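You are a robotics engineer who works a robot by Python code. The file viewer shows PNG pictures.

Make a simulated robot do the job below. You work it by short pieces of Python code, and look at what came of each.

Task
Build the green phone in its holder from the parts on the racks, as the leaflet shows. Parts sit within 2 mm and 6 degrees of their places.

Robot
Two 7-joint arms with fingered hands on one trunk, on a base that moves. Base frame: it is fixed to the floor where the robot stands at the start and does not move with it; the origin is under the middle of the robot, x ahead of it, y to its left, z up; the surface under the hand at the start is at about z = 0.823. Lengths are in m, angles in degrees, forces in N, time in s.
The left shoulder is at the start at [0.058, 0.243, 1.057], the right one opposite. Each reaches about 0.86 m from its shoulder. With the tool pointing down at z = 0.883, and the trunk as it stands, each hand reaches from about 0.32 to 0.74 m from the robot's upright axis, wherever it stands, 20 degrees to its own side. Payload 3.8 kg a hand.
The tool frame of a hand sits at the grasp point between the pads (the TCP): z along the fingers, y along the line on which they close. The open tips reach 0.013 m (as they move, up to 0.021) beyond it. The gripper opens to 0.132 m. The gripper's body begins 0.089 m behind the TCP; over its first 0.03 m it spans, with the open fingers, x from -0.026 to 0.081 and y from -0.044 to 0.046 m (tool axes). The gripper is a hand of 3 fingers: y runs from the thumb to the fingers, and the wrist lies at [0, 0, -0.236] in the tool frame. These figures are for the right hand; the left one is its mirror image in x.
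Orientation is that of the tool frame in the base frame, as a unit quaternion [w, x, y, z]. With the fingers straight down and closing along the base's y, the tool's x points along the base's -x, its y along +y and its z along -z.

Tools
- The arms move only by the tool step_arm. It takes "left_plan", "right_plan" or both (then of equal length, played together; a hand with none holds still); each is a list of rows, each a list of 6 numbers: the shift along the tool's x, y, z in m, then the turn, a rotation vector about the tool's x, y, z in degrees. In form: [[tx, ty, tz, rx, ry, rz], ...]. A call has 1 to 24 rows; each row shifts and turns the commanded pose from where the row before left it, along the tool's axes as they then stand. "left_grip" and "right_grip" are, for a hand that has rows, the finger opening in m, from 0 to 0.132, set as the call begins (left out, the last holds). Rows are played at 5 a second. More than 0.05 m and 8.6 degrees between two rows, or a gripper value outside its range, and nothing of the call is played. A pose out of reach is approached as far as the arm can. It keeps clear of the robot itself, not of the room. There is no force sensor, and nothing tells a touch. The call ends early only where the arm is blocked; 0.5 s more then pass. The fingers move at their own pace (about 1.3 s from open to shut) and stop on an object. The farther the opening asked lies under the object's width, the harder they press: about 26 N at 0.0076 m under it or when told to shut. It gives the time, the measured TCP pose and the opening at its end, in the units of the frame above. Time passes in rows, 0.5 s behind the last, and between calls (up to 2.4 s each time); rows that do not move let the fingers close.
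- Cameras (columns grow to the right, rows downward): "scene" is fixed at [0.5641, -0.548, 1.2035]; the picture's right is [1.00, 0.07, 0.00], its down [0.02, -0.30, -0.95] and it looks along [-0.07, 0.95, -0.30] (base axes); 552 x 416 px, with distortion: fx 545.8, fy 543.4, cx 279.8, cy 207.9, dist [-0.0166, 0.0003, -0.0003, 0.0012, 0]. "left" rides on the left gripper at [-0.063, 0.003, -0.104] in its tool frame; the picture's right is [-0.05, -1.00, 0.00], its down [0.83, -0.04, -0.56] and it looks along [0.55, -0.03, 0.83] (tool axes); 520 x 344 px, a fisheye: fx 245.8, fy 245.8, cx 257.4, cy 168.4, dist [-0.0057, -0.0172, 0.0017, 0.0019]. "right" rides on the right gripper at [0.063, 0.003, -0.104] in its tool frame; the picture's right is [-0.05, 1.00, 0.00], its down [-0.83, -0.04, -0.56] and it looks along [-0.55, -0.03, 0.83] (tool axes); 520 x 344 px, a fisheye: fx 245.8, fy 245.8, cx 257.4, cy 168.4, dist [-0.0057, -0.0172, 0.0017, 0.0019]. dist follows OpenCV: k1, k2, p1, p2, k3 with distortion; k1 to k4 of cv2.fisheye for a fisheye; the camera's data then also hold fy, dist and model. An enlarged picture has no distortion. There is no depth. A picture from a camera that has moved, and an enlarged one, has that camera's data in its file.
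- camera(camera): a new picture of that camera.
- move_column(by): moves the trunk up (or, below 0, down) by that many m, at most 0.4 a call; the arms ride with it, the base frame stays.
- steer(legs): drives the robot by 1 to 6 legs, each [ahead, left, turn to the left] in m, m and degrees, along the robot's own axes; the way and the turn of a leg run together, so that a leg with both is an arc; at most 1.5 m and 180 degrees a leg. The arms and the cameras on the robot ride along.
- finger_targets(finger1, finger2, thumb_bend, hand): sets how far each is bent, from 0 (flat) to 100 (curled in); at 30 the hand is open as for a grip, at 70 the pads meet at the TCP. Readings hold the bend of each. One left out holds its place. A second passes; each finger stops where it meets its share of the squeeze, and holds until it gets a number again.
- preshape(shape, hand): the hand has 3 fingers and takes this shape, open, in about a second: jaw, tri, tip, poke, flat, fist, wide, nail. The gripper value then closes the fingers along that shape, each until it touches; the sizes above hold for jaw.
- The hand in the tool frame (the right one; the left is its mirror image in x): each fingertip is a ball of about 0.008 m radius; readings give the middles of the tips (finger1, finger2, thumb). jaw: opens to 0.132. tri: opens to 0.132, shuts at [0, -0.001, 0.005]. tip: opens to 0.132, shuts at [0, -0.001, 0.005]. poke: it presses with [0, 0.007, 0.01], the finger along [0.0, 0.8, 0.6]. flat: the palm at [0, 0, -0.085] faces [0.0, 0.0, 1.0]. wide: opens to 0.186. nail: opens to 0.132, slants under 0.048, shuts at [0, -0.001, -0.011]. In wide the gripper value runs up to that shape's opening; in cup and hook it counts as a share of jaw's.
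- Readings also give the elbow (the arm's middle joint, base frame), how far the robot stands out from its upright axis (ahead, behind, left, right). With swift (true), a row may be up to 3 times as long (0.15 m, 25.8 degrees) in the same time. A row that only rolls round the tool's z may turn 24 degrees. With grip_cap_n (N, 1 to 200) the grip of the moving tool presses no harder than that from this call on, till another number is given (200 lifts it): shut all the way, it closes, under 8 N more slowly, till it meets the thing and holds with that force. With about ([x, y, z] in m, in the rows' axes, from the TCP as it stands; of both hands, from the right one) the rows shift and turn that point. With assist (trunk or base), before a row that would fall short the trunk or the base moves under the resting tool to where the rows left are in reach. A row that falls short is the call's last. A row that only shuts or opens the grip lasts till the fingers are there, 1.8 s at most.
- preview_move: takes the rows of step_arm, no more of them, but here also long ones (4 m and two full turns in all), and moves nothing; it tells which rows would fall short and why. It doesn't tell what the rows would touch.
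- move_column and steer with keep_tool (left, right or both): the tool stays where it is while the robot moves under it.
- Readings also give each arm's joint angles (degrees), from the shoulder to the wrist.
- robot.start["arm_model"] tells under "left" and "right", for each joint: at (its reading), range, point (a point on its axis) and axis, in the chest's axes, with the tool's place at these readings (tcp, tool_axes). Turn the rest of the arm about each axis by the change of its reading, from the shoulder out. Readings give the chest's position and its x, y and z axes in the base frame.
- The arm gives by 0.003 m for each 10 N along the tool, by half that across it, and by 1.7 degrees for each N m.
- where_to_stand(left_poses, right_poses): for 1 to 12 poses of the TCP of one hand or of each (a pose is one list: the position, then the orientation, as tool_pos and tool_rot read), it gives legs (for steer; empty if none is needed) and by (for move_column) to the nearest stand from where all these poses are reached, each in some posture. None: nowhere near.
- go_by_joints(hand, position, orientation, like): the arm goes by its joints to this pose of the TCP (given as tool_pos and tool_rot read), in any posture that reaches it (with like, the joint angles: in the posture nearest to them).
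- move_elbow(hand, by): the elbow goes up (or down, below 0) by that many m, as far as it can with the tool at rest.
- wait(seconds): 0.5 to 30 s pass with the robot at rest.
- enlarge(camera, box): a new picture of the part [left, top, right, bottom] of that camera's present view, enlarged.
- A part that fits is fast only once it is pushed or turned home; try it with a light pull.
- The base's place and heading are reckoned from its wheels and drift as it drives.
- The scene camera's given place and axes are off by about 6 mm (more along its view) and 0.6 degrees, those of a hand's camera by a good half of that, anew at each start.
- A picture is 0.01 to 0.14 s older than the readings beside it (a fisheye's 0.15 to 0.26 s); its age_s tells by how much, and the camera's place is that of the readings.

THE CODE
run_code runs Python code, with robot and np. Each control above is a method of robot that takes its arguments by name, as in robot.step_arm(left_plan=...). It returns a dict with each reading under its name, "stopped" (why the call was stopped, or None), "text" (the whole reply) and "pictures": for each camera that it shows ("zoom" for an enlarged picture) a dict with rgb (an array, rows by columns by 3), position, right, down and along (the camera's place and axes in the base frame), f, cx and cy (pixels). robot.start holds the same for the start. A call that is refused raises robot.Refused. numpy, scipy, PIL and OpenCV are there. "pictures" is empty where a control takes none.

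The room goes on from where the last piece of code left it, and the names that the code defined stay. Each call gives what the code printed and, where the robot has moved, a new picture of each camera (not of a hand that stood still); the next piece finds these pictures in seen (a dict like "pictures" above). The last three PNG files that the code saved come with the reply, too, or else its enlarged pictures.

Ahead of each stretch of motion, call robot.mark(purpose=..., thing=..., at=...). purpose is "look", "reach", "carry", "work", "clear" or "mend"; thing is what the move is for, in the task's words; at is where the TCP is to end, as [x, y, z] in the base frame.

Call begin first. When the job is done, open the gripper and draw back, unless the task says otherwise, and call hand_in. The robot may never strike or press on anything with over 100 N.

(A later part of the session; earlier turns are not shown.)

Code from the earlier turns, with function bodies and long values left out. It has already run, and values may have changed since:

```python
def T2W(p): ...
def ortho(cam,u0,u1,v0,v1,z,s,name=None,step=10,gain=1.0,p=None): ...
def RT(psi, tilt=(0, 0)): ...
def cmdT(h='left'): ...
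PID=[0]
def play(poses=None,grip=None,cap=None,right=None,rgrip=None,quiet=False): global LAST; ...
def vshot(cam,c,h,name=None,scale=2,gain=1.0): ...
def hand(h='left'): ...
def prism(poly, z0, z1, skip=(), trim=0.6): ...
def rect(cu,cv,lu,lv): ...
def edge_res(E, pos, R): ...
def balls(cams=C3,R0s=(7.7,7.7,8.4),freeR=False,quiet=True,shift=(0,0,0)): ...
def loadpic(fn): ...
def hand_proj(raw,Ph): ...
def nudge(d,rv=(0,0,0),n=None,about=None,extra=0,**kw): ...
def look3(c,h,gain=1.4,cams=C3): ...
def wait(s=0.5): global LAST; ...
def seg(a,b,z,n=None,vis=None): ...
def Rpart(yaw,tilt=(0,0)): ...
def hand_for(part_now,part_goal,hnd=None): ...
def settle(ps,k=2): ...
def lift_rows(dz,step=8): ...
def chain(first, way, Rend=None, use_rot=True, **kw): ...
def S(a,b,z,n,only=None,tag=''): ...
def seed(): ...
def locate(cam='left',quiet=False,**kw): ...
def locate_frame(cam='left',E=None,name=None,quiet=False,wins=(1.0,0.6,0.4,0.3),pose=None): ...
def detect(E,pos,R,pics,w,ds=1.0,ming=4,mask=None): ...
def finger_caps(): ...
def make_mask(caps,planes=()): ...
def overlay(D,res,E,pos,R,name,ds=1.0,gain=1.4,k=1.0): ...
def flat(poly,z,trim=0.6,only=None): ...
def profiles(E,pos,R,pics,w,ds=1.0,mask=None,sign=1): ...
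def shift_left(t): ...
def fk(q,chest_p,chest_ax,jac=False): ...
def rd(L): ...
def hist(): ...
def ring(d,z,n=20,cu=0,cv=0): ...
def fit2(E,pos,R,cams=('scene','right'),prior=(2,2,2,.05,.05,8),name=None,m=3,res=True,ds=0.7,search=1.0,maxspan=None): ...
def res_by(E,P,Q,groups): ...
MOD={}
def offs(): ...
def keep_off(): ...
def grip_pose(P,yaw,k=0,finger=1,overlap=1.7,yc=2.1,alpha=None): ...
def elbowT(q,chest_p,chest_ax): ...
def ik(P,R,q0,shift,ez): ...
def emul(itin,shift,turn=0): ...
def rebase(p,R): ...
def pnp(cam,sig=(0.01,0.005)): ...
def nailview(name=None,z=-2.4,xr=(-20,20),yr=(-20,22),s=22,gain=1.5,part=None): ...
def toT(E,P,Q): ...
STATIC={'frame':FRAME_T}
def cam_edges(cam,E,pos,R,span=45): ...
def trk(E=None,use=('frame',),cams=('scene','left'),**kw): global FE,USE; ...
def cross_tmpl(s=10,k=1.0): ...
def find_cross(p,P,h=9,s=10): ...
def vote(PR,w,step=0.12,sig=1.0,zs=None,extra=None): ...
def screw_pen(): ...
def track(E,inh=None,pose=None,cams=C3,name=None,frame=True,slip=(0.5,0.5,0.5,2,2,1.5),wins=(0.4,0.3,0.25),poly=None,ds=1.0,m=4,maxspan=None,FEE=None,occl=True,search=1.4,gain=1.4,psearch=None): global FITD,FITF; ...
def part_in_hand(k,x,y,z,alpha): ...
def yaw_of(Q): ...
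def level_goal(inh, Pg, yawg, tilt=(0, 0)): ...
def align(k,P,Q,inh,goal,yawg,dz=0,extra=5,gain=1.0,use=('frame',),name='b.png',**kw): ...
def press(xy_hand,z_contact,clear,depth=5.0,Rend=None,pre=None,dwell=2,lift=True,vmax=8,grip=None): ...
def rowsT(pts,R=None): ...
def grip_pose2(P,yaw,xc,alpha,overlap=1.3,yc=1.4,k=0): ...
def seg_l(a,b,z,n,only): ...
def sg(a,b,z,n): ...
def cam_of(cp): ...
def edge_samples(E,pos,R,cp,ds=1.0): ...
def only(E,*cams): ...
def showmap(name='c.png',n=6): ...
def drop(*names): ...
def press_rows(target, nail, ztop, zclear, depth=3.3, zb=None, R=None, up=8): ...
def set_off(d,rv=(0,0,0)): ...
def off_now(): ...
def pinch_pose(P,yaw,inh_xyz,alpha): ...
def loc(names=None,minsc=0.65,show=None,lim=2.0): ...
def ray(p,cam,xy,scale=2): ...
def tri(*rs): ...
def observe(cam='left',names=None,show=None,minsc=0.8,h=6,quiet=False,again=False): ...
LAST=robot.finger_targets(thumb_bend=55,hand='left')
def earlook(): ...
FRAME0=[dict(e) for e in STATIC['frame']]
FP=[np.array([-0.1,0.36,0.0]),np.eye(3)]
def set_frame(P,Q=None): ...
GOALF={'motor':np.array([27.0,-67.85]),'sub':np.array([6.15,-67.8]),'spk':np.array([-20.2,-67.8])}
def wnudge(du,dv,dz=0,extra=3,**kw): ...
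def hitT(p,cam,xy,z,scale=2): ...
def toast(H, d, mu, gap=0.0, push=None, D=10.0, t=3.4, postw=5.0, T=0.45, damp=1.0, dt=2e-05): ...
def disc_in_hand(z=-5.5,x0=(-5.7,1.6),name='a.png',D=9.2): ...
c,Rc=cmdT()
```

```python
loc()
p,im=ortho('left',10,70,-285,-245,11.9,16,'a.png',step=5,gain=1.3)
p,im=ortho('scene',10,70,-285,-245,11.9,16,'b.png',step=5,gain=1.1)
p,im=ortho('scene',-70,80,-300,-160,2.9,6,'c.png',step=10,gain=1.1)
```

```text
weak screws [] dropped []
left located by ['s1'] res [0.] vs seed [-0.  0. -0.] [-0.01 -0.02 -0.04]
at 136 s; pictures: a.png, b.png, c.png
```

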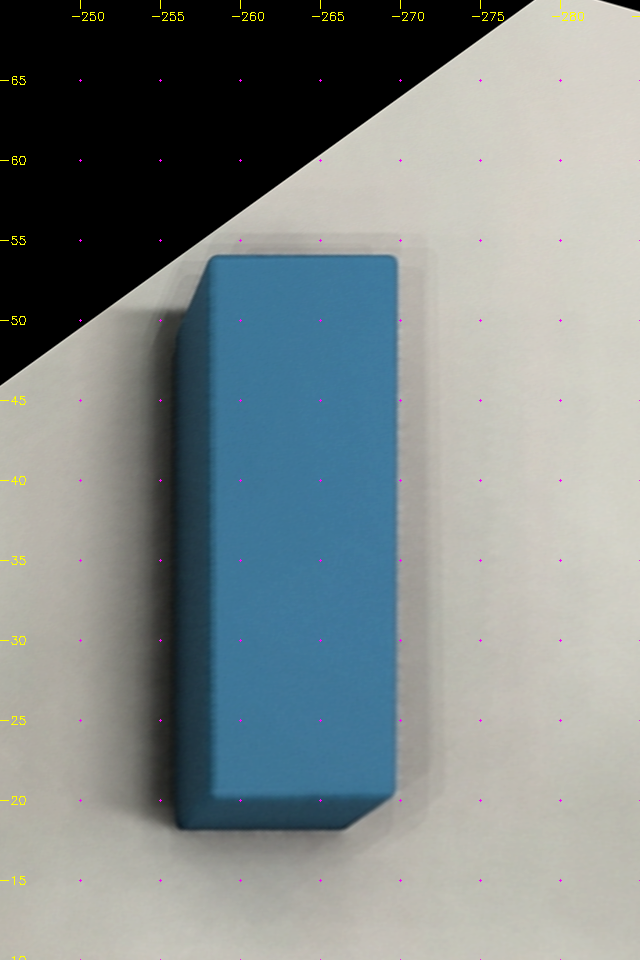

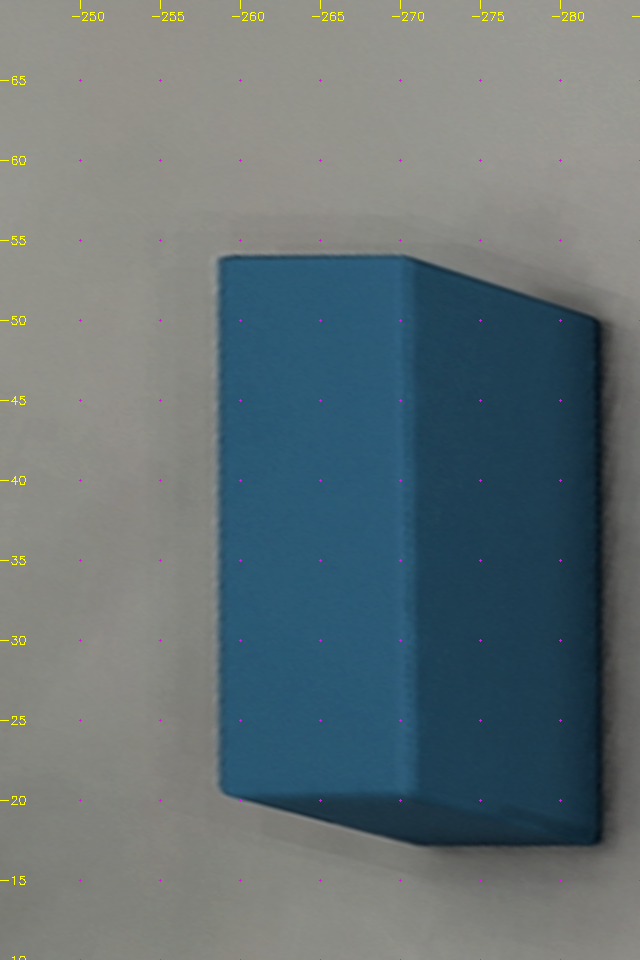

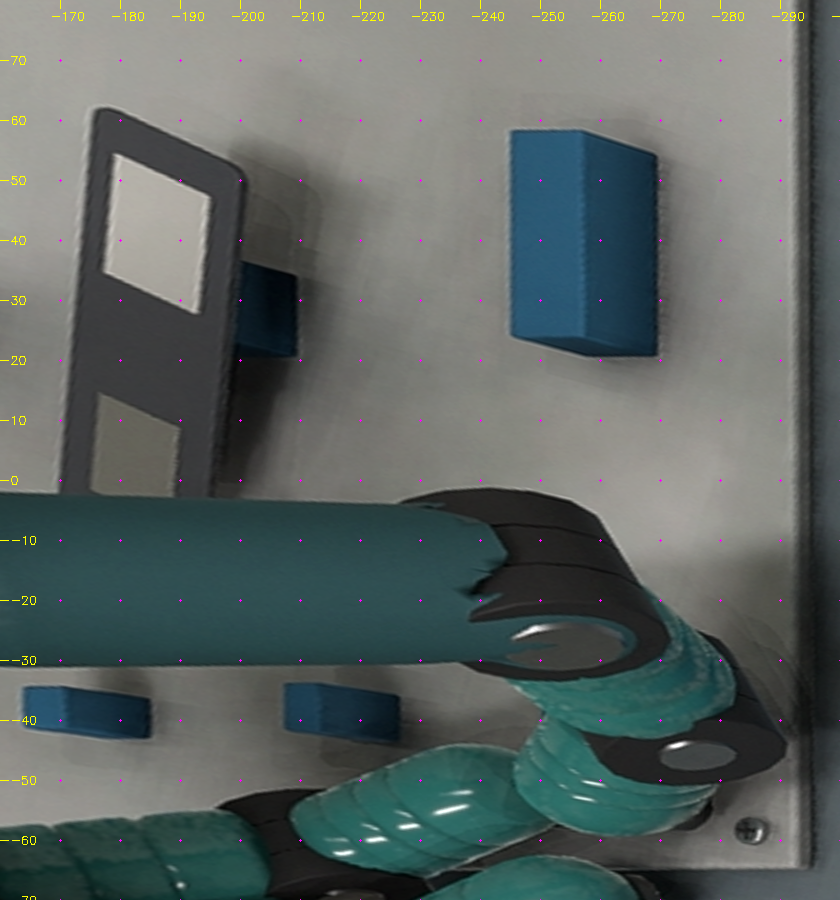

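```python
STATIC['lpost']=prism(rect(37.2,-264.1,33.8,11.6),2.9,11.75)
p,R=hand(); INH=np.array([-5.26,1.67,-5.6])
Pg=np.array([18.0,-264.1,16.3]); g=Pg-R@INH; print(g)
robot.mark(purpose='mend',thing='round motor',at=T2W(g).tolist())
ps=lift_rows(12,step=6)
ps=chain(ps,[[p[0]+8,p[1],p[2]+17],[g[0]-12,g[1],g[2]+5],g],use_rot=False,vmax=16)
print(len(ps)); play(settle(ps,3))
loc()
_=trk(use=['lpost'],cams=['left'],search=1.5,occl=True); keep_off()
c=disc_in_hand(x0=(-5.2,1.7),name='a.png')
p,R=hand(); print('disc',(p+R@np.r_[c,-5.6]).round(2))
vshot('scene',[18,-264,14],18,'b.png',gain=1.3);
```

```text
[  14.4855 -268.364    10.7069]
9
left t 138.7 meas [  12.27 -269.69   11.39] psi 32.95 tilt [-0.22 -0.14] | cmd [  14.82 -267.37    9.49] psi 33.15 | w 0.0029 stopped None
   tips [[-11.8, 9.8, -9.9], [11.7, 7.5, -11.4], [-0.3, -11.3, -11.7]] bend [73.0, 75.0, 88.0] q [-44.8, 141.8, 71.1, 114.2, -75.4, 68.5, 26.3]
weak screws [] dropped []
left located by ['s1', 's2'] res [0.01 0.01] vs seed [-0.12 -0.01  0.15] [ 1.07 -0.75 -0.2 ]
  vote hand [ 0.18 -0.18  0.18] 0.42
HAND [  15.6  -268.97   10.12] psi 32.79 [ 0.13 -0.11] -cmd [ 0.78 -1.6   0.63] vs seed [-0.3  -0.3  -0.21] map 75 74 ['s1', 's2']
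disc in hand [-5.27  1.7 ] D 9.16 40
disc [  19.1  -264.7    15.73]
at 139 s; pictures: scene, left, a.png, b.png
```

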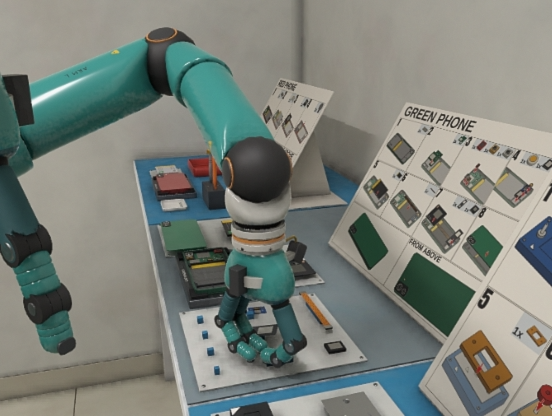

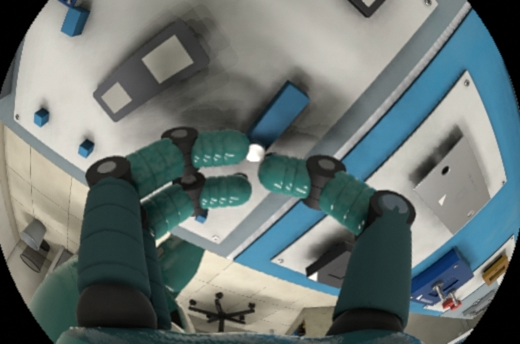

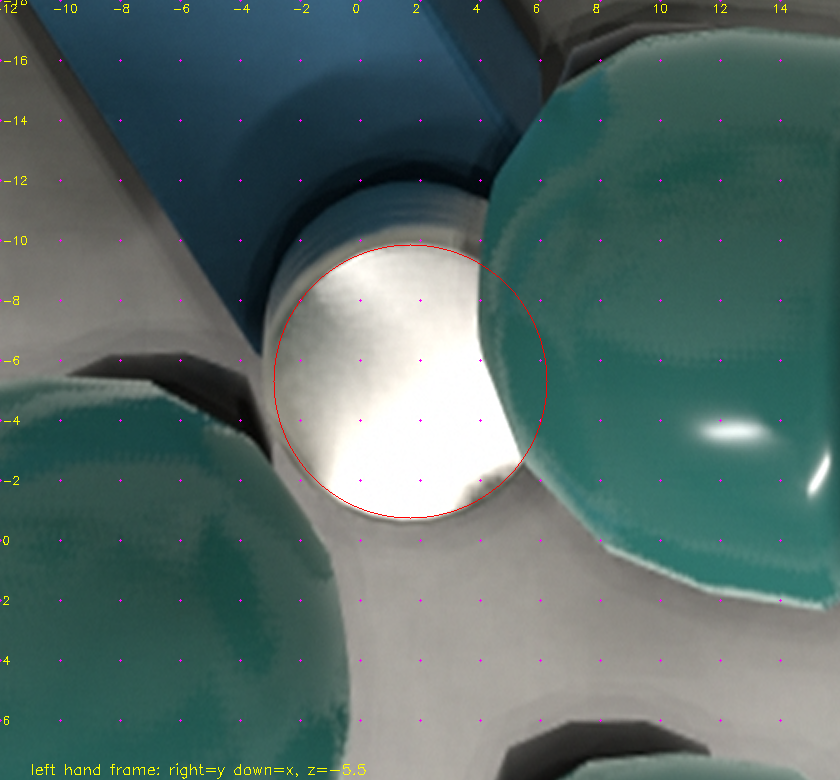

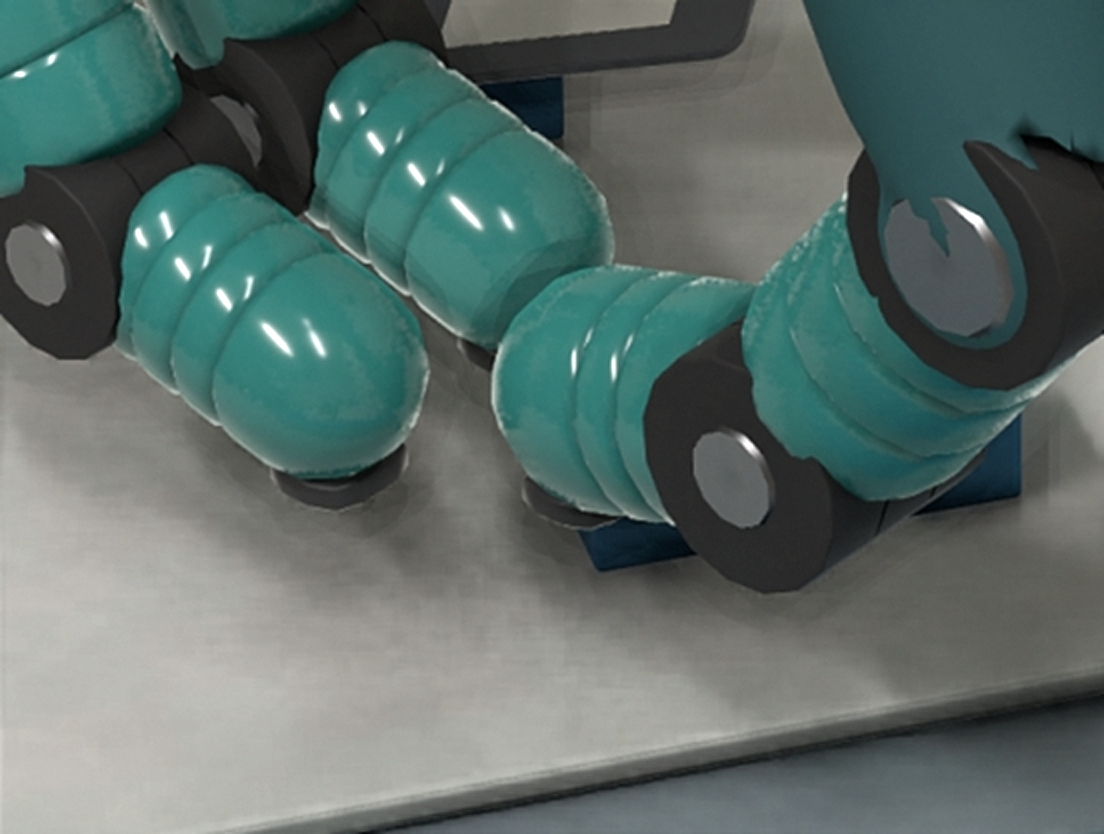

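```python
nudge([-1.2,0.5,0.2],n=1,extra=3,quiet=True)
loc()
_=trk(use=['lpost'],cams=['left'],search=1.5,occl=True); keep_off()
c=disc_in_hand(x0=(-5.2,1.7),name='a.png')
p,R=hand(); print('disc',(p+R@np.r_[c,-5.6]).round(2))
```

```text
weak screws [] dropped []
left located by ['s1', 's2'] res [0. 0.] vs seed [ 0.02  0.01 -0.  ] [-0.35  0.29  0.14]
  vote hand [-0.18 -0.06 -0.18] 0.56
HAND [  13.8  -268.4    10.27] psi 32.77 [ 0.13 -0.05] -cmd [ 0.19 -1.53  0.58] vs seed [-0.08 -0.02 -0.12] map 79 73 ['s1', 's2']
disc in hand [-5.27  1.71] D 9.17 40
disc [  17.3  -264.12   15.88]
at 140 s; pictures: scene, a.png
```

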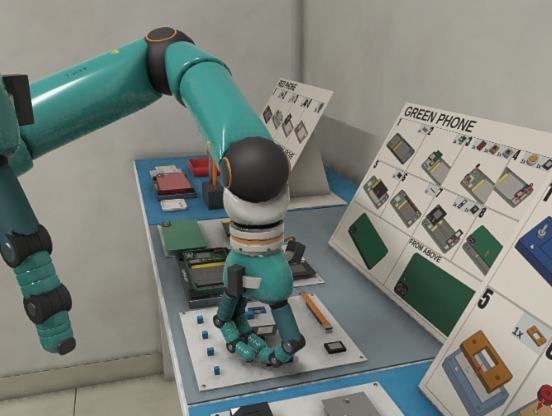

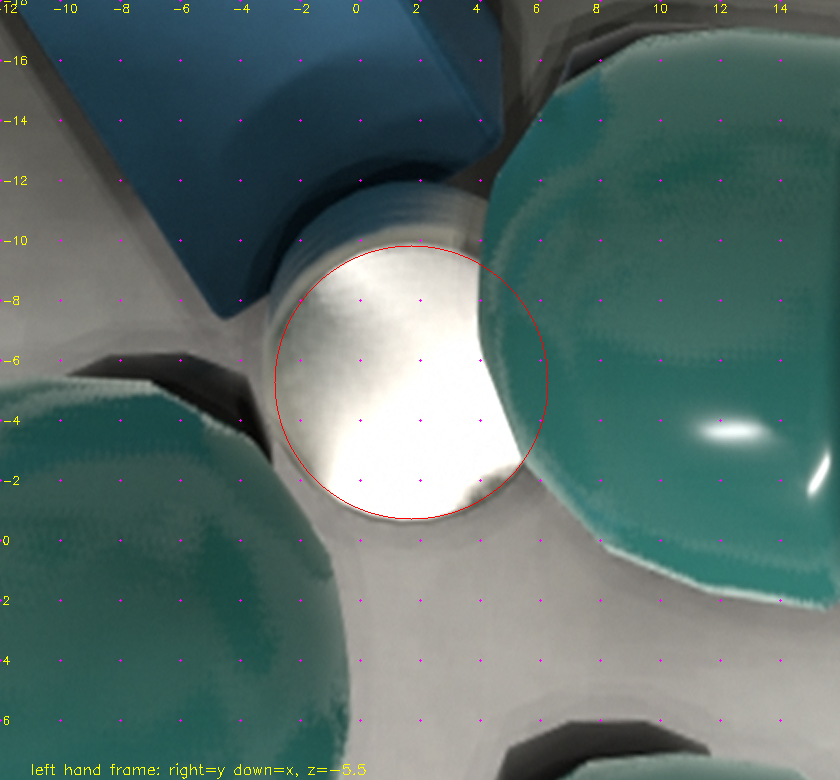

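```python
for mu in (0.3,0.6,1.0):
    for damp in (1.0,2.0):
        print('mu',mu,damp,[(d,)+tuple(map(float,toast(8.85,d,mu,gap=0.7,postw=30,damp=damp,dt=4e-5))) for d in (1.6,2.0,2.4,2.8,3.1,3.4,3.7)])
```

```text
mu 0.3 1.0 [(1.6, 180.0, 10.9), (2.0, 180.0, 12.0), (2.4, 180.0, 12.2), (2.8, 180.0, 12.5), (3.1, 180.0, 12.9), (3.4, 90.0, 6.5), (3.7, 58.0, 4.1)]
mu 0.3 2.0 [(1.6, 180.0, 11.1), (2.0, 180.0, 11.7), (2.4, 180.0, 12.1), (2.8, 180.0, 12.5), (3.1, 180.0, 12.8), (3.4, 90.0, 6.4), (3.7, 58.0, 4.1)]
mu 0.6 1.0 [(1.6, 180.0, 10.0), (2.0, 180.0, 11.1), (2.4, 180.0, 11.9), (2.8, 180.0, 12.7), (3.1, 90.0, 6.4), (3.4, 59.0, 4.1), (3.7, 55.0, 4.2)]
mu 0.6 2.0 [(1.6, 180.0, 10.1), (2.0, 180.0, 11.0), (2.4, 180.0, 11.9), (2.8, 180.0, 12.6), (3.1, 90.0, 6.3), (3.4, 59.0, 4.0), (3.7, 56.0, 4.2)]
mu 1.0 1.0 [(1.6, 90.0, 2.9), (2.0, 180.0, 10.7), (2.4, 180.0, 11.6), (2.8, 180.0, 12.3), (3.1, 90.0, 6.1), (3.4, 60.0, 4.0), (3.7, 56.0, 4.2)]
mu 1.0 2.0 [(1.6, 90.0, 2.9), (2.0, 180.0, 10.7), (2.4, 180.0, 11.5), (2.8, 180.0, 12.4), (3.1, 90.0, 6.1), (3.4, 60.0, 4.0), (3.7, 56.0, 4.2)]
at 140 s; pictures: none, as the robot has not moved
```

```python
nudge([0.7,0,0],n=1,extra=3,quiet=True)
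loc()
_=trk(use=['lpost'],cams=['left'],search=1.5,occl=True); keep_off()
c=disc_in_hand(x0=(-5.2,1.7),name='a.png')
p,R=hand(); print('disc',(p+R@np.r_[c,-5.6]).round(2))
```

```text
weak screws [] dropped []
left located by ['s1', 's2'] res [0. 0.] vs seed [0.02 0.   0.02] [-0.3   0.37  0.24]
  vote hand [-0.18 -0.06 -0.18] 0.56
HAND [  13.88 -268.44   10.18] psi 32.77 [0.15 0.01] -cmd [-0.44 -1.56  0.49] vs seed [-0.07 -0.01 -0.11] map 80 77 ['s1', 's2']
disc in hand [-5.27  1.7 ] D 9.16 40
disc [  17.39 -264.17   15.79]
at 141 s; pictures: scene, a.png
```

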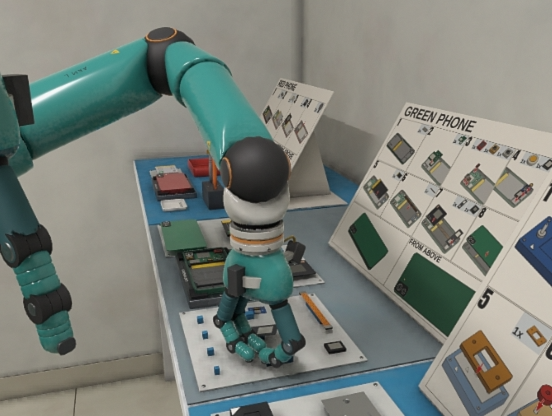

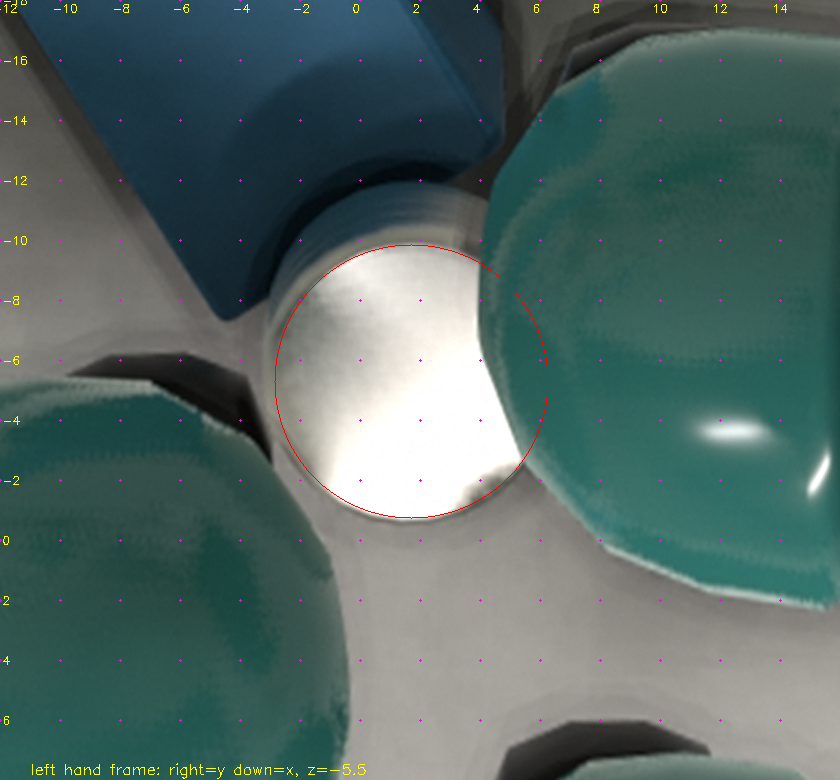

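```python
q0=np.array(LAST['left_joint angles'])
wnudge(0.6,0)
print(np.array(LAST['left_joint angles'])-q0)
loc()
_=trk(use=['lpost'],cams=['left'],search=1.5,occl=True); keep_off()
c=disc_in_hand(x0=(-5.2,1.7),name='a.png')
p,R=hand(); print('disc',(p+R@np.r_[c,-5.6]).round(2))
```

```text
[ 0.   0.1  0.  -0.3  0.   0.  -0.2]
weak screws [] dropped []
left located by ['s1', 's2'] res [0. 0.] vs seed [-0.   -0.01  0.  ] [ 0.45 -0.02 -0.25]
  vote hand [-0.18  0.06 -0.06] 0.57
HAND [  14.84 -268.7    10.28] psi 32.78 [ 0.14 -0.1 ] -cmd [-0.08 -1.83  0.59] vs seed [-0.04  0.03 -0.1 ] map 79 74 ['s1', 's2']
disc in hand [-5.27  1.7 ] D 9.16 40
disc [  18.34 -264.43   15.89]
at 141 s; pictures: scene, a.png
```

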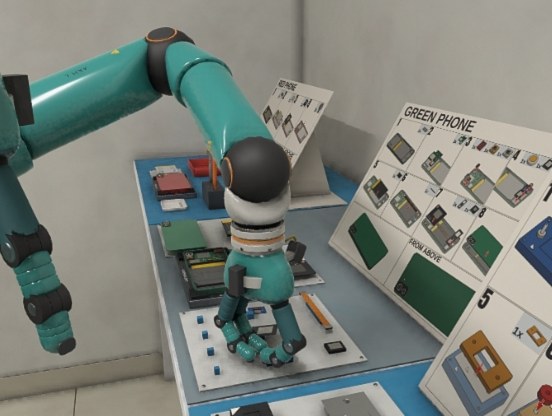

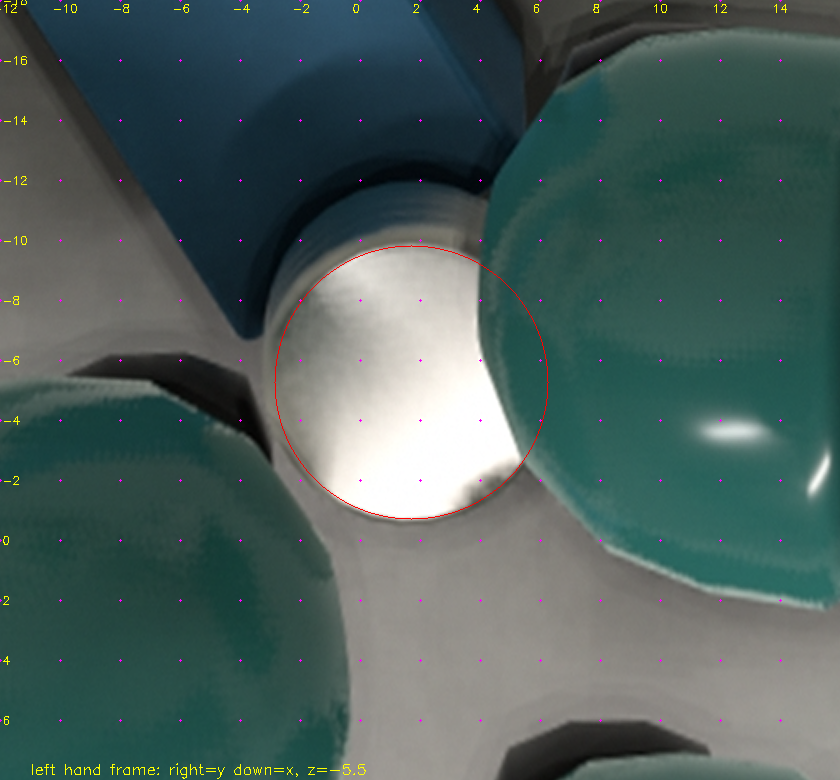

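```python
c,Rc=cmdT()
play([(c,Rc)]*2,grip=10,cap=200)
loc()
vshot('scene',[10,-264,6],22,'b.png',gain=1.3);
vshot('left',[8,-264,5],20,'a.png',gain=1.1);
```

```text
left t 142.6 meas [  13.29 -269.54   12.49] psi 32.95 tilt [-0.22 -0.14] | cmd [  14.92 -266.87    9.69] psi 33.15 | w 0.0088 stopped None
   tips [[-12.6, 13.5, -10.1], [12.5, 12.7, -11.1], [-0.3, -14.3, -12.3]] bend [72.0, 72.0, 57.0] q [-44.7, 141.7, 71.1, 114.4, -75.4, 68.5, 26.4]
weak screws [] dropped []
left located by ['s1', 's2'] res [0. 0.] vs seed [ 0.    0.   -0.01] [ 0.05  0.01 -0.08]
at 143 s; pictures: scene, left, b.png, a.png
```

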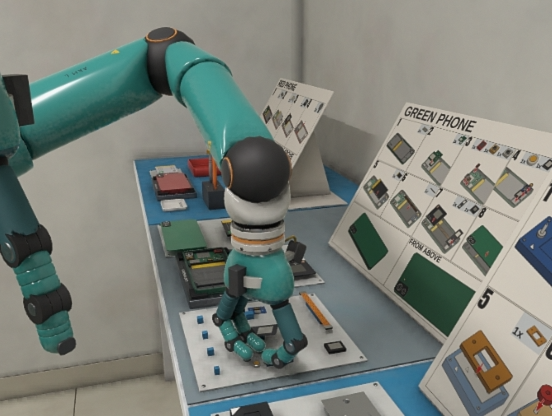

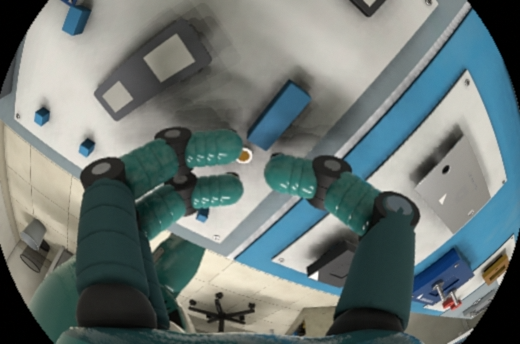

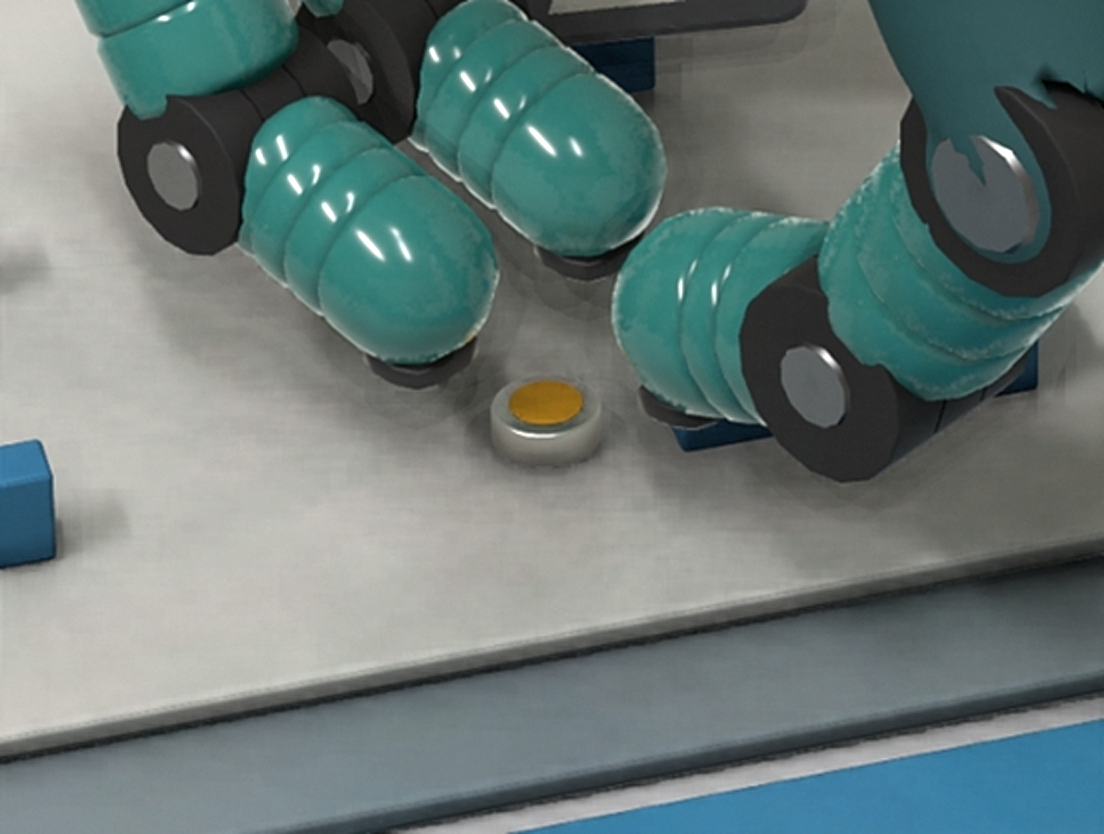

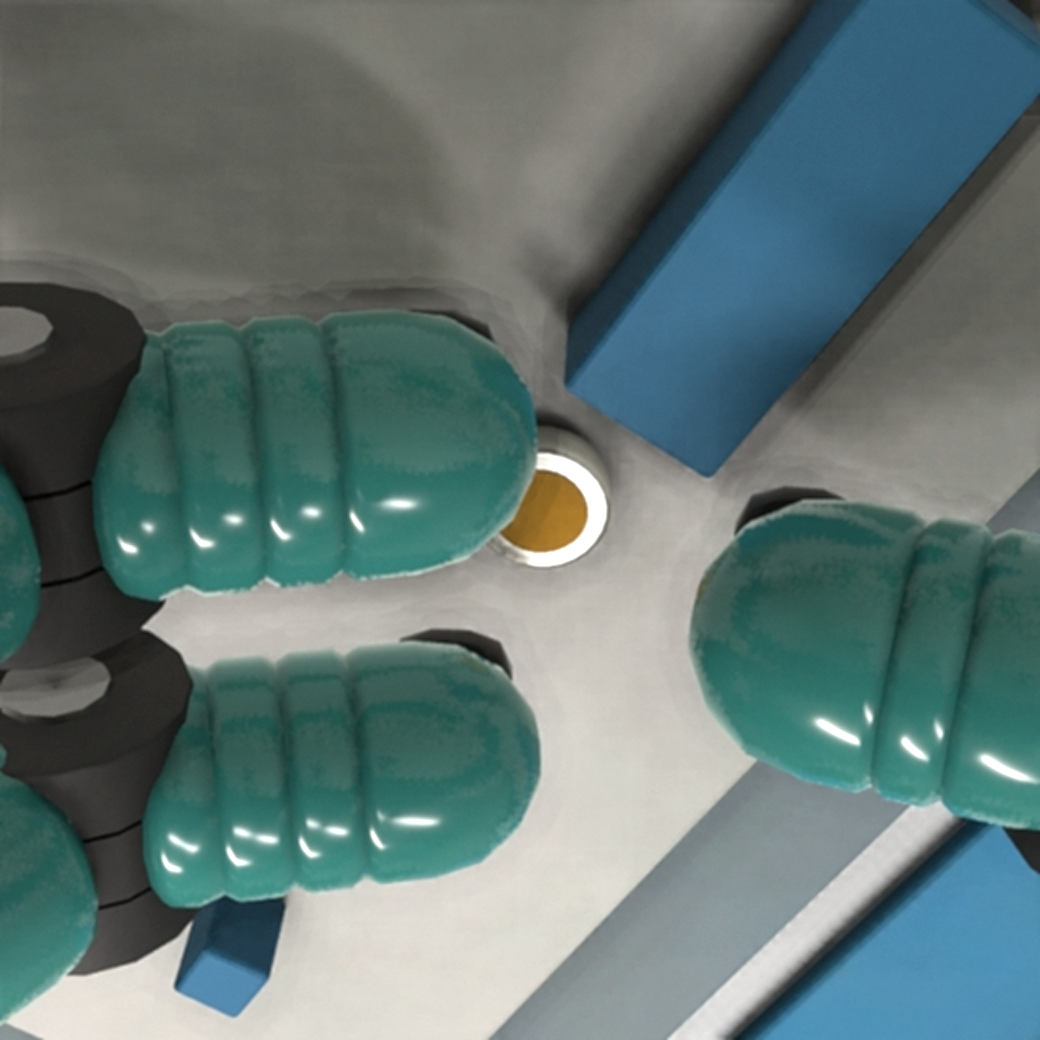

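```python
_=trk(use=['lpost'],cams=['left'],search=1.0,occl=True); keep_off()
MOD['motd']=ring(6.6,0.02)+only(ring(9.2,0.0),'left')
P,Q,pics=fit2(MOD['motd'],[9.3,-264.2,6.3],np.eye(3),cams=('scene','left'),prior=(2,2,1,.05,.05,.05),name='a.png',search=1.5,ds=0.5)
Pm=P.copy()
p,R=hand()
for psi in (28,33,38):
    R=RT(psi); g=Pm-R@np.array([-5.7,1.6,-5.6])
    def dpost(X): 
        d=np.maximum(np.abs(X[:2]-[37.2,-264.1])-[16.9,5.8],0); return np.hypot(*d)
    print(psi,[round(dpost(g+R@np.array(b)),1) for b in ([-11.7,14,0],[-11.7,11,0],[0.1,-12.3,0],[0.1,-9.6,0],[0.1,-22,0],[0.1,-31,0])])
```

```text
vote hand [-0.16  0.08  0.08] 0.59
HAND [  14.81 -268.66   10.39] psi 32.78 [ 0.13 -0.14] -cmd [-0.1  -1.79  0.7 ] vs seed [-0.08  0.06  0.03] map 84 74 ['s1', 's2']
fit [   9.32 -263.82    6.49] yaw -0.00 tilt [0.01 0.  ] [('scene', 20, 16), ('left', 35, 28)]
28 [np.float64(14.1), np.float64(11.5), np.float64(13.1), np.float64(12.7), np.float64(18.2), np.float64(25.4)]
33 [np.float64(15.1), np.float64(12.4), np.float64(12.0), np.float64(11.7), np.float64(17.1), np.float64(24.4)]
38 [np.float64(16.0), np.float64(13.3), np.float64(11.0), np.float64(10.7), np.float64(16.1), np.float64(23.2)]
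at 143 s; pictures: a.png
```

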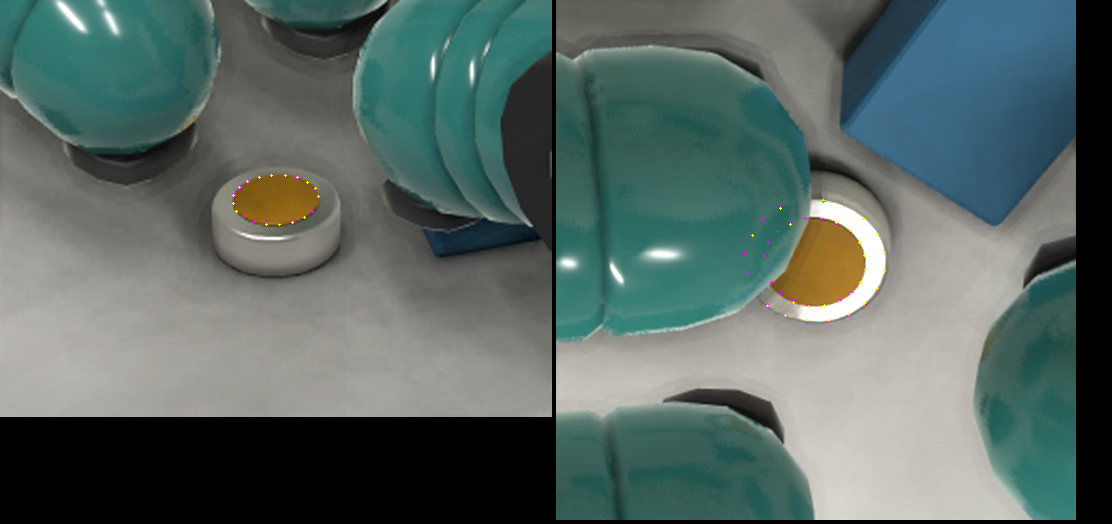

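```python
Pm=np.array([9.32,-263.82,6.35])
p,R=hand(); g=Pm-R@np.array([-5.75,1.6,-5.6]); print(g)
robot.mark(purpose='reach',thing='round motor',at=T2W(g).tolist())
d,rv=off_now(); set_off([0.1,-1.5,1.0],rv)
ps=rowsT([[*(p[:2]+(g[:2]-p[:2])*t),p[2]+dz] for t,dz in ((0.3,0.3),(0.75,0.0),(1.0,-1.2))]+[[g[0],g[1],z] for z in (6,3.2,1.5,g[2])])
play(settle(ps,3))
loc()
_=trk(use=['lpost'],cams=['left'],search=1.5,occl=True); keep_off()
p,R=hand(); print('motor in hand',(R.T@(Pm-p)).round(2))
c=disc_in_hand(z=float((R.T@(Pm-p))[2]),x0=(-5.7,1.6),name='a.png')
```

```text
[   5.3662 -268.2661    0.7302]
left t 144.7 meas [   3.1  -271.04    1.59] psi 32.95 tilt [-0.22 -0.14] | cmd [   5.27 -266.77   -0.27] psi 33.15 | w 0.009 stopped None
   tips [[-12.6, 13.5, -10.1], [11.7, 13.3, -9.9], [-0.3, -14.3, -12.3]] bend [72.0, 72.0, 57.0] q [-46.6, 141.7, 72.0, 116.3, -77.5, 67.8, 28.7]
weak screws [] dropped []
left located by ['s1', 's2'] res [0. 0.] vs seed [-0.02 -0.01  0.01] [ 0.34 -0.2  -0.11]
  vote hand [-0.18  0.06 -0.06] 0.61
HAND [   5.69 -268.35    0.64] psi 32.80 [ 0.13 -0.16] -cmd [ 0.42 -1.58  0.91] vs seed [-0.1   0.06 -0.05] map 82 79 ['s1', 's2']
motor in hand [-5.53  1.84 -5.69]
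disc in hand [-5.45  1.97] D 9.18 60
at 145 s; pictures: scene, left, a.png
```

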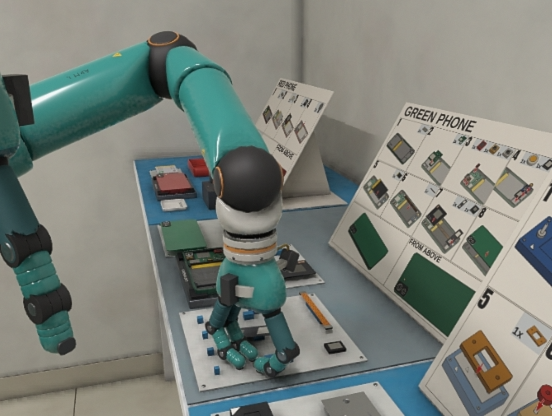

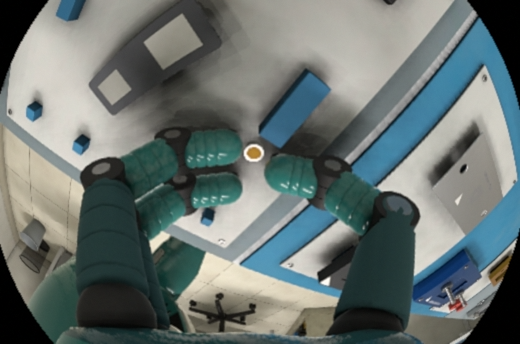

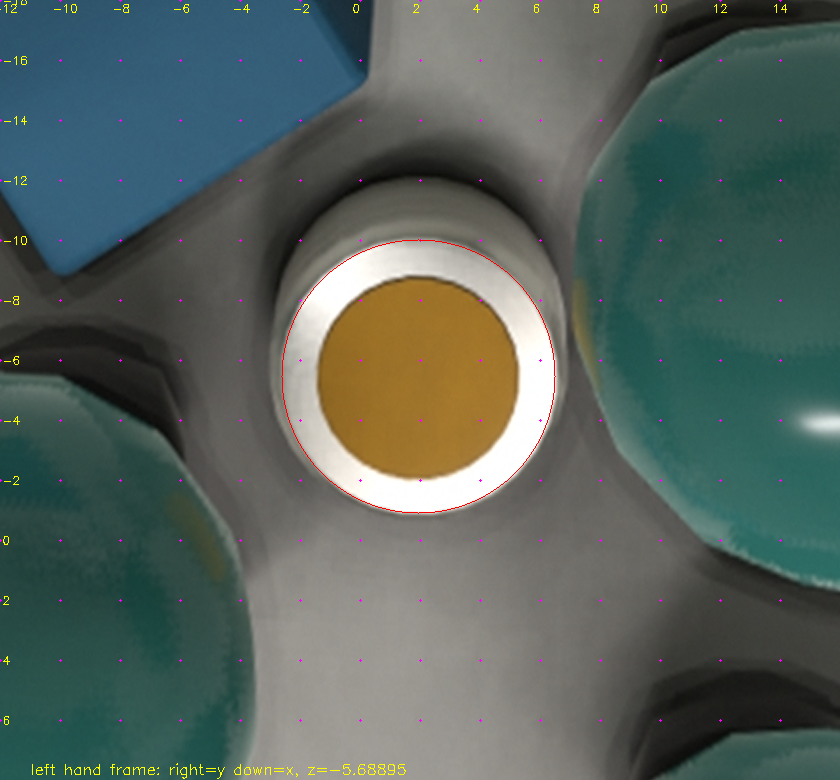

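```python
c,Rc=cmdT()
play([(c,Rc)]*2,grip=4.5,cap=2,quiet=True)
seed(); disc_in_hand(z=-5.69,x0=(-5.45,1.9),name='c.png')
play([(c,Rc)]*2,grip=0,cap=1.5)
seed(); disc_in_hand(z=-5.69,x0=(-5.3,1.7),name='a.png')
```

```text
disc in hand [-5.53  2.02] D 9.17 45
left t 147.2 meas [   3.1  -271.04    1.59] psi 32.95 tilt [-0.22 -0.14] | cmd [   5.27 -266.77   -0.27] psi 33.15 | w 0.0026 stopped None
   tips [[-11.9, 9.9, -9.9], [12.0, 8.4, -11.8], [0.2, -11.9, -11.5]] bend [73.0, 75.0, 88.0] q [-46.6, 141.7, 71.9, 116.3, -77.5, 67.8, 28.7]
disc in hand [-5.3  1.4] D 9.22 42
at 147 s; pictures: scene, left, c.png, a.png
```

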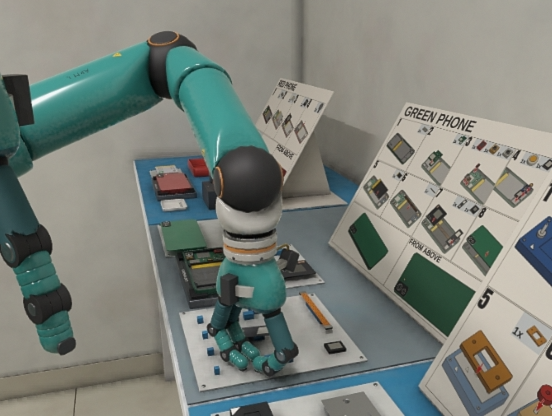

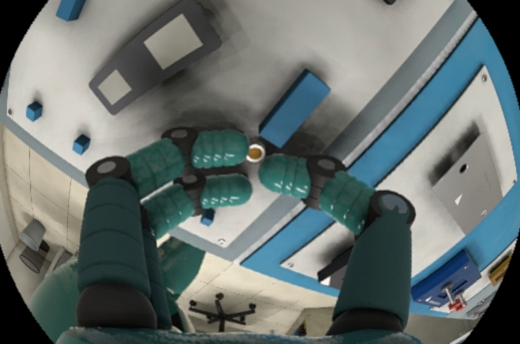

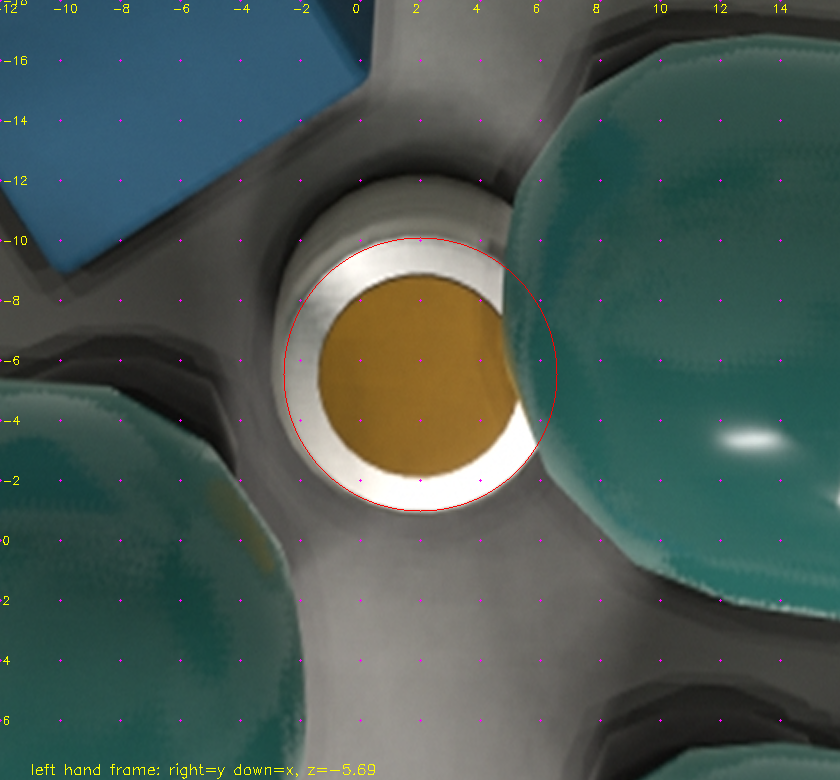

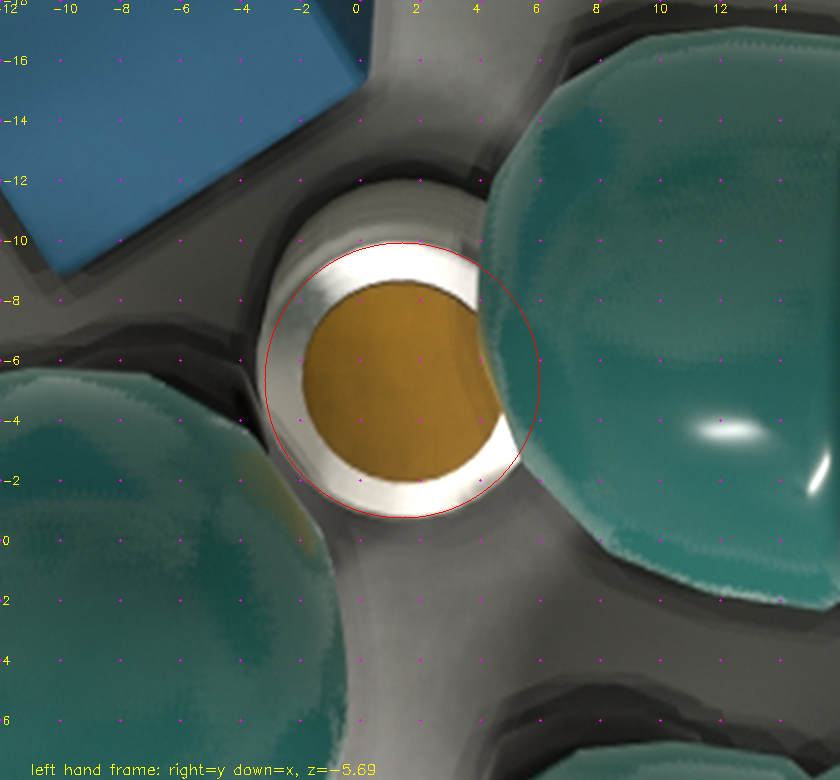

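```python
GM=GOALF['motor']+FP[0][:2]
robot.mark(purpose='carry',thing='round motor',at=T2W(np.r_[GM-(RT(33)@np.array([-5.2,1.7,-5.7]))[:2],19.5]).tolist())
c,Rc=cmdT()
play(settle([(c+[0,0,1.2],Rc),(c+[0,0,3.5],Rc)],2),quiet=True)
loc(); disc_in_hand(z=-5.69,x0=(-5.3,1.7),name='a.png'); print(hand()[0])
for e in FRAME0:
    a,b=e['a'],e['b']
    if min(a[1],b[1])<-50: print(a.round(2),b.round(2),e['n'][:2].round(1),e['z0'],e['z1'],e.get('only'),e.get('cams'))
```

```text
weak screws [] dropped []
left located by ['s1', 's2'] res [0. 0.] vs seed [ 0.02 -0.01 -0.03] [ 0.12  0.08 -0.08]
disc in hand [-5.3   1.38] D 9.21 43
[   5.7247 -268.4988    4.2683]
[ 36.55 -72.96] [36.37 73.04] [1. 0.] 23.3 23.3 -1 None
[ 34.93 -72.96] [34.75 73.04] [-1. -0.] 23.3 23.3 -1 None
[ 32.68 -75.96] [ 32.65 -47.96] [-1. -0.] 21.5 21.5 None None
[-36.29 -73.04] [-36.47  72.96] [-1. -0.] 23.3 23.3 -1 None
[-34.67 -73.04] [-34.85  72.96] [1. 0.] 23.3 23.3 -1 None
[-27.86 -80.88] [ 28.14 -80.82] [ 0. -1.] 23.3 23.3 -1 None
[-27.86 -79.18] [ 28.14 -79.12] [-0.  1.] 23.3 23.3 -1 None
[-32.42 -76.04] [-32.45 -48.04] [1. 0.] 21.5 21.5 None None
[-29.86 -78.17] [ 30.14 -78.09] [-0.  1.] 21.5 21.5 1 None
[-26.89 -55.07] [ 27.11 -55.01] [-0.  1.] 19.53 19.53 None None
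[-26.89 -57.59] [ 27.11 -57.53] [ 0. -1.] 19.53 19.53 None None
[-26.89 -55.07] [ 27.11 -55.01] [-0.  1.] 16.27 16.27 1 None
at 148 s; pictures: scene, left, a.png
```

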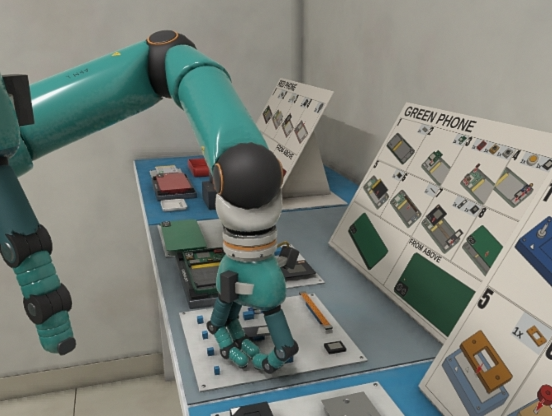

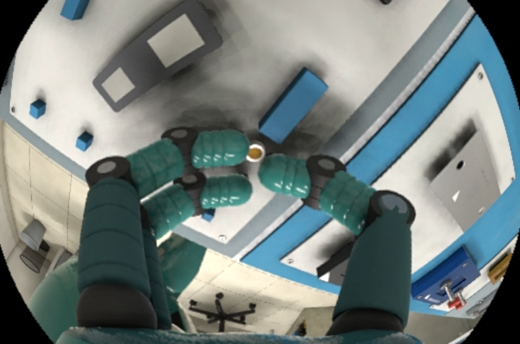

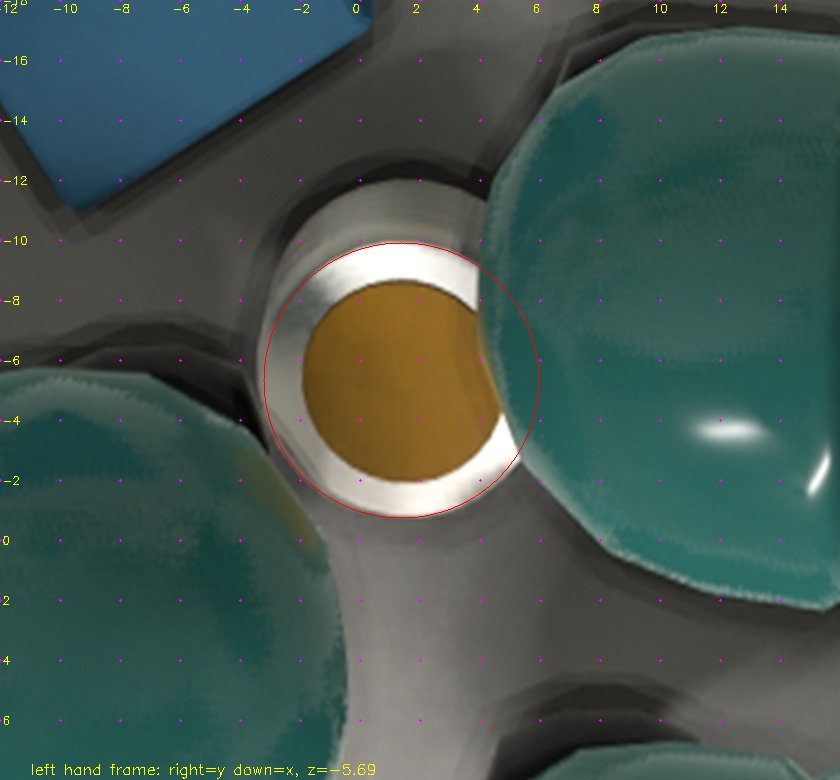

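```python
INH=np.array([-5.3,1.38,-5.69])
p,R=hand(); Rg=RT(33.5); g=np.r_[GM,0]-Rg@INH; g[2]=22.5; print(g)
ps=lift_rows(10,step=7)
d,rv=off_now(); set_off([0.3,-1.6,0.0],rv)
ps=chain(ps,[[p[0],p[1]+4,31],[g[0],g[1]-12,32],g],Rend=Rg,vmax=26)
print(len(ps)); play(settle(ps,4))
loc()
_=trk(use=['frame'],cams=['left'],search=1.5,occl=True); keep_off()
c=disc_in_hand(z=-5.69,x0=(-5.3,1.4),name='a.png')
p,R=hand(); print('disc',(p+R@np.r_[c,-5.69]).round(2),'goal',GM)
showmap('c.png')
```

```text
[ 23.2421 -71.566   22.5   ]
13
left t 151.6 meas [ 18.96 -72.54  23.29] psi 33.98 tilt [-0.14  0.21] | cmd [ 22.94 -69.97  22.5 ] psi 33.87 | w 0.0026 stopped None
   tips [[-12.2, 10.2, -11.4], [12.0, 8.4, -11.8], [0.2, -11.9, -11.5]] bend [73.0, 75.0, 88.0] q [-40.9, 107.5, 63.8, 121.2, -79.5, 76.9, 2.2]
weak screws [] dropped []
left located by ['s1', 's4', 'm1', 'h1'] res [0.03 0.01 0.01 0.03] vs seed [ 0.31 -0.04  0.46] [-0.23 -1.07  0.41]

HAND [ 23.22 -71.3   21.9 ] psi 33.88 [-0.02  0.38] -cmd [ 0.28 -1.34 -0.6 ] vs seed [0.02 0.05 0.  ] map 435 392 ['s1', 's4', 'm1', 'h1']
disc in hand [-5.43  1.59] D 9.23 35
disc [ 26.88 -66.95  27.56] goal [ 26.9  -67.49]
[-20. -75.  22.] 38 med 0.03 mad 0.1
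[-23.  26.  20.] 144 med 0.02 mad 0.02
[ 28. -63.  22.] 67 med 0.02 mad 0.05
[ 35. -20.  23.] 38 med 0.04 mad 0.04
[22. 25. 20.] 148 med 0.04 mad 0.04
at 152 s; pictures: scene, left, a.png, c.png
```

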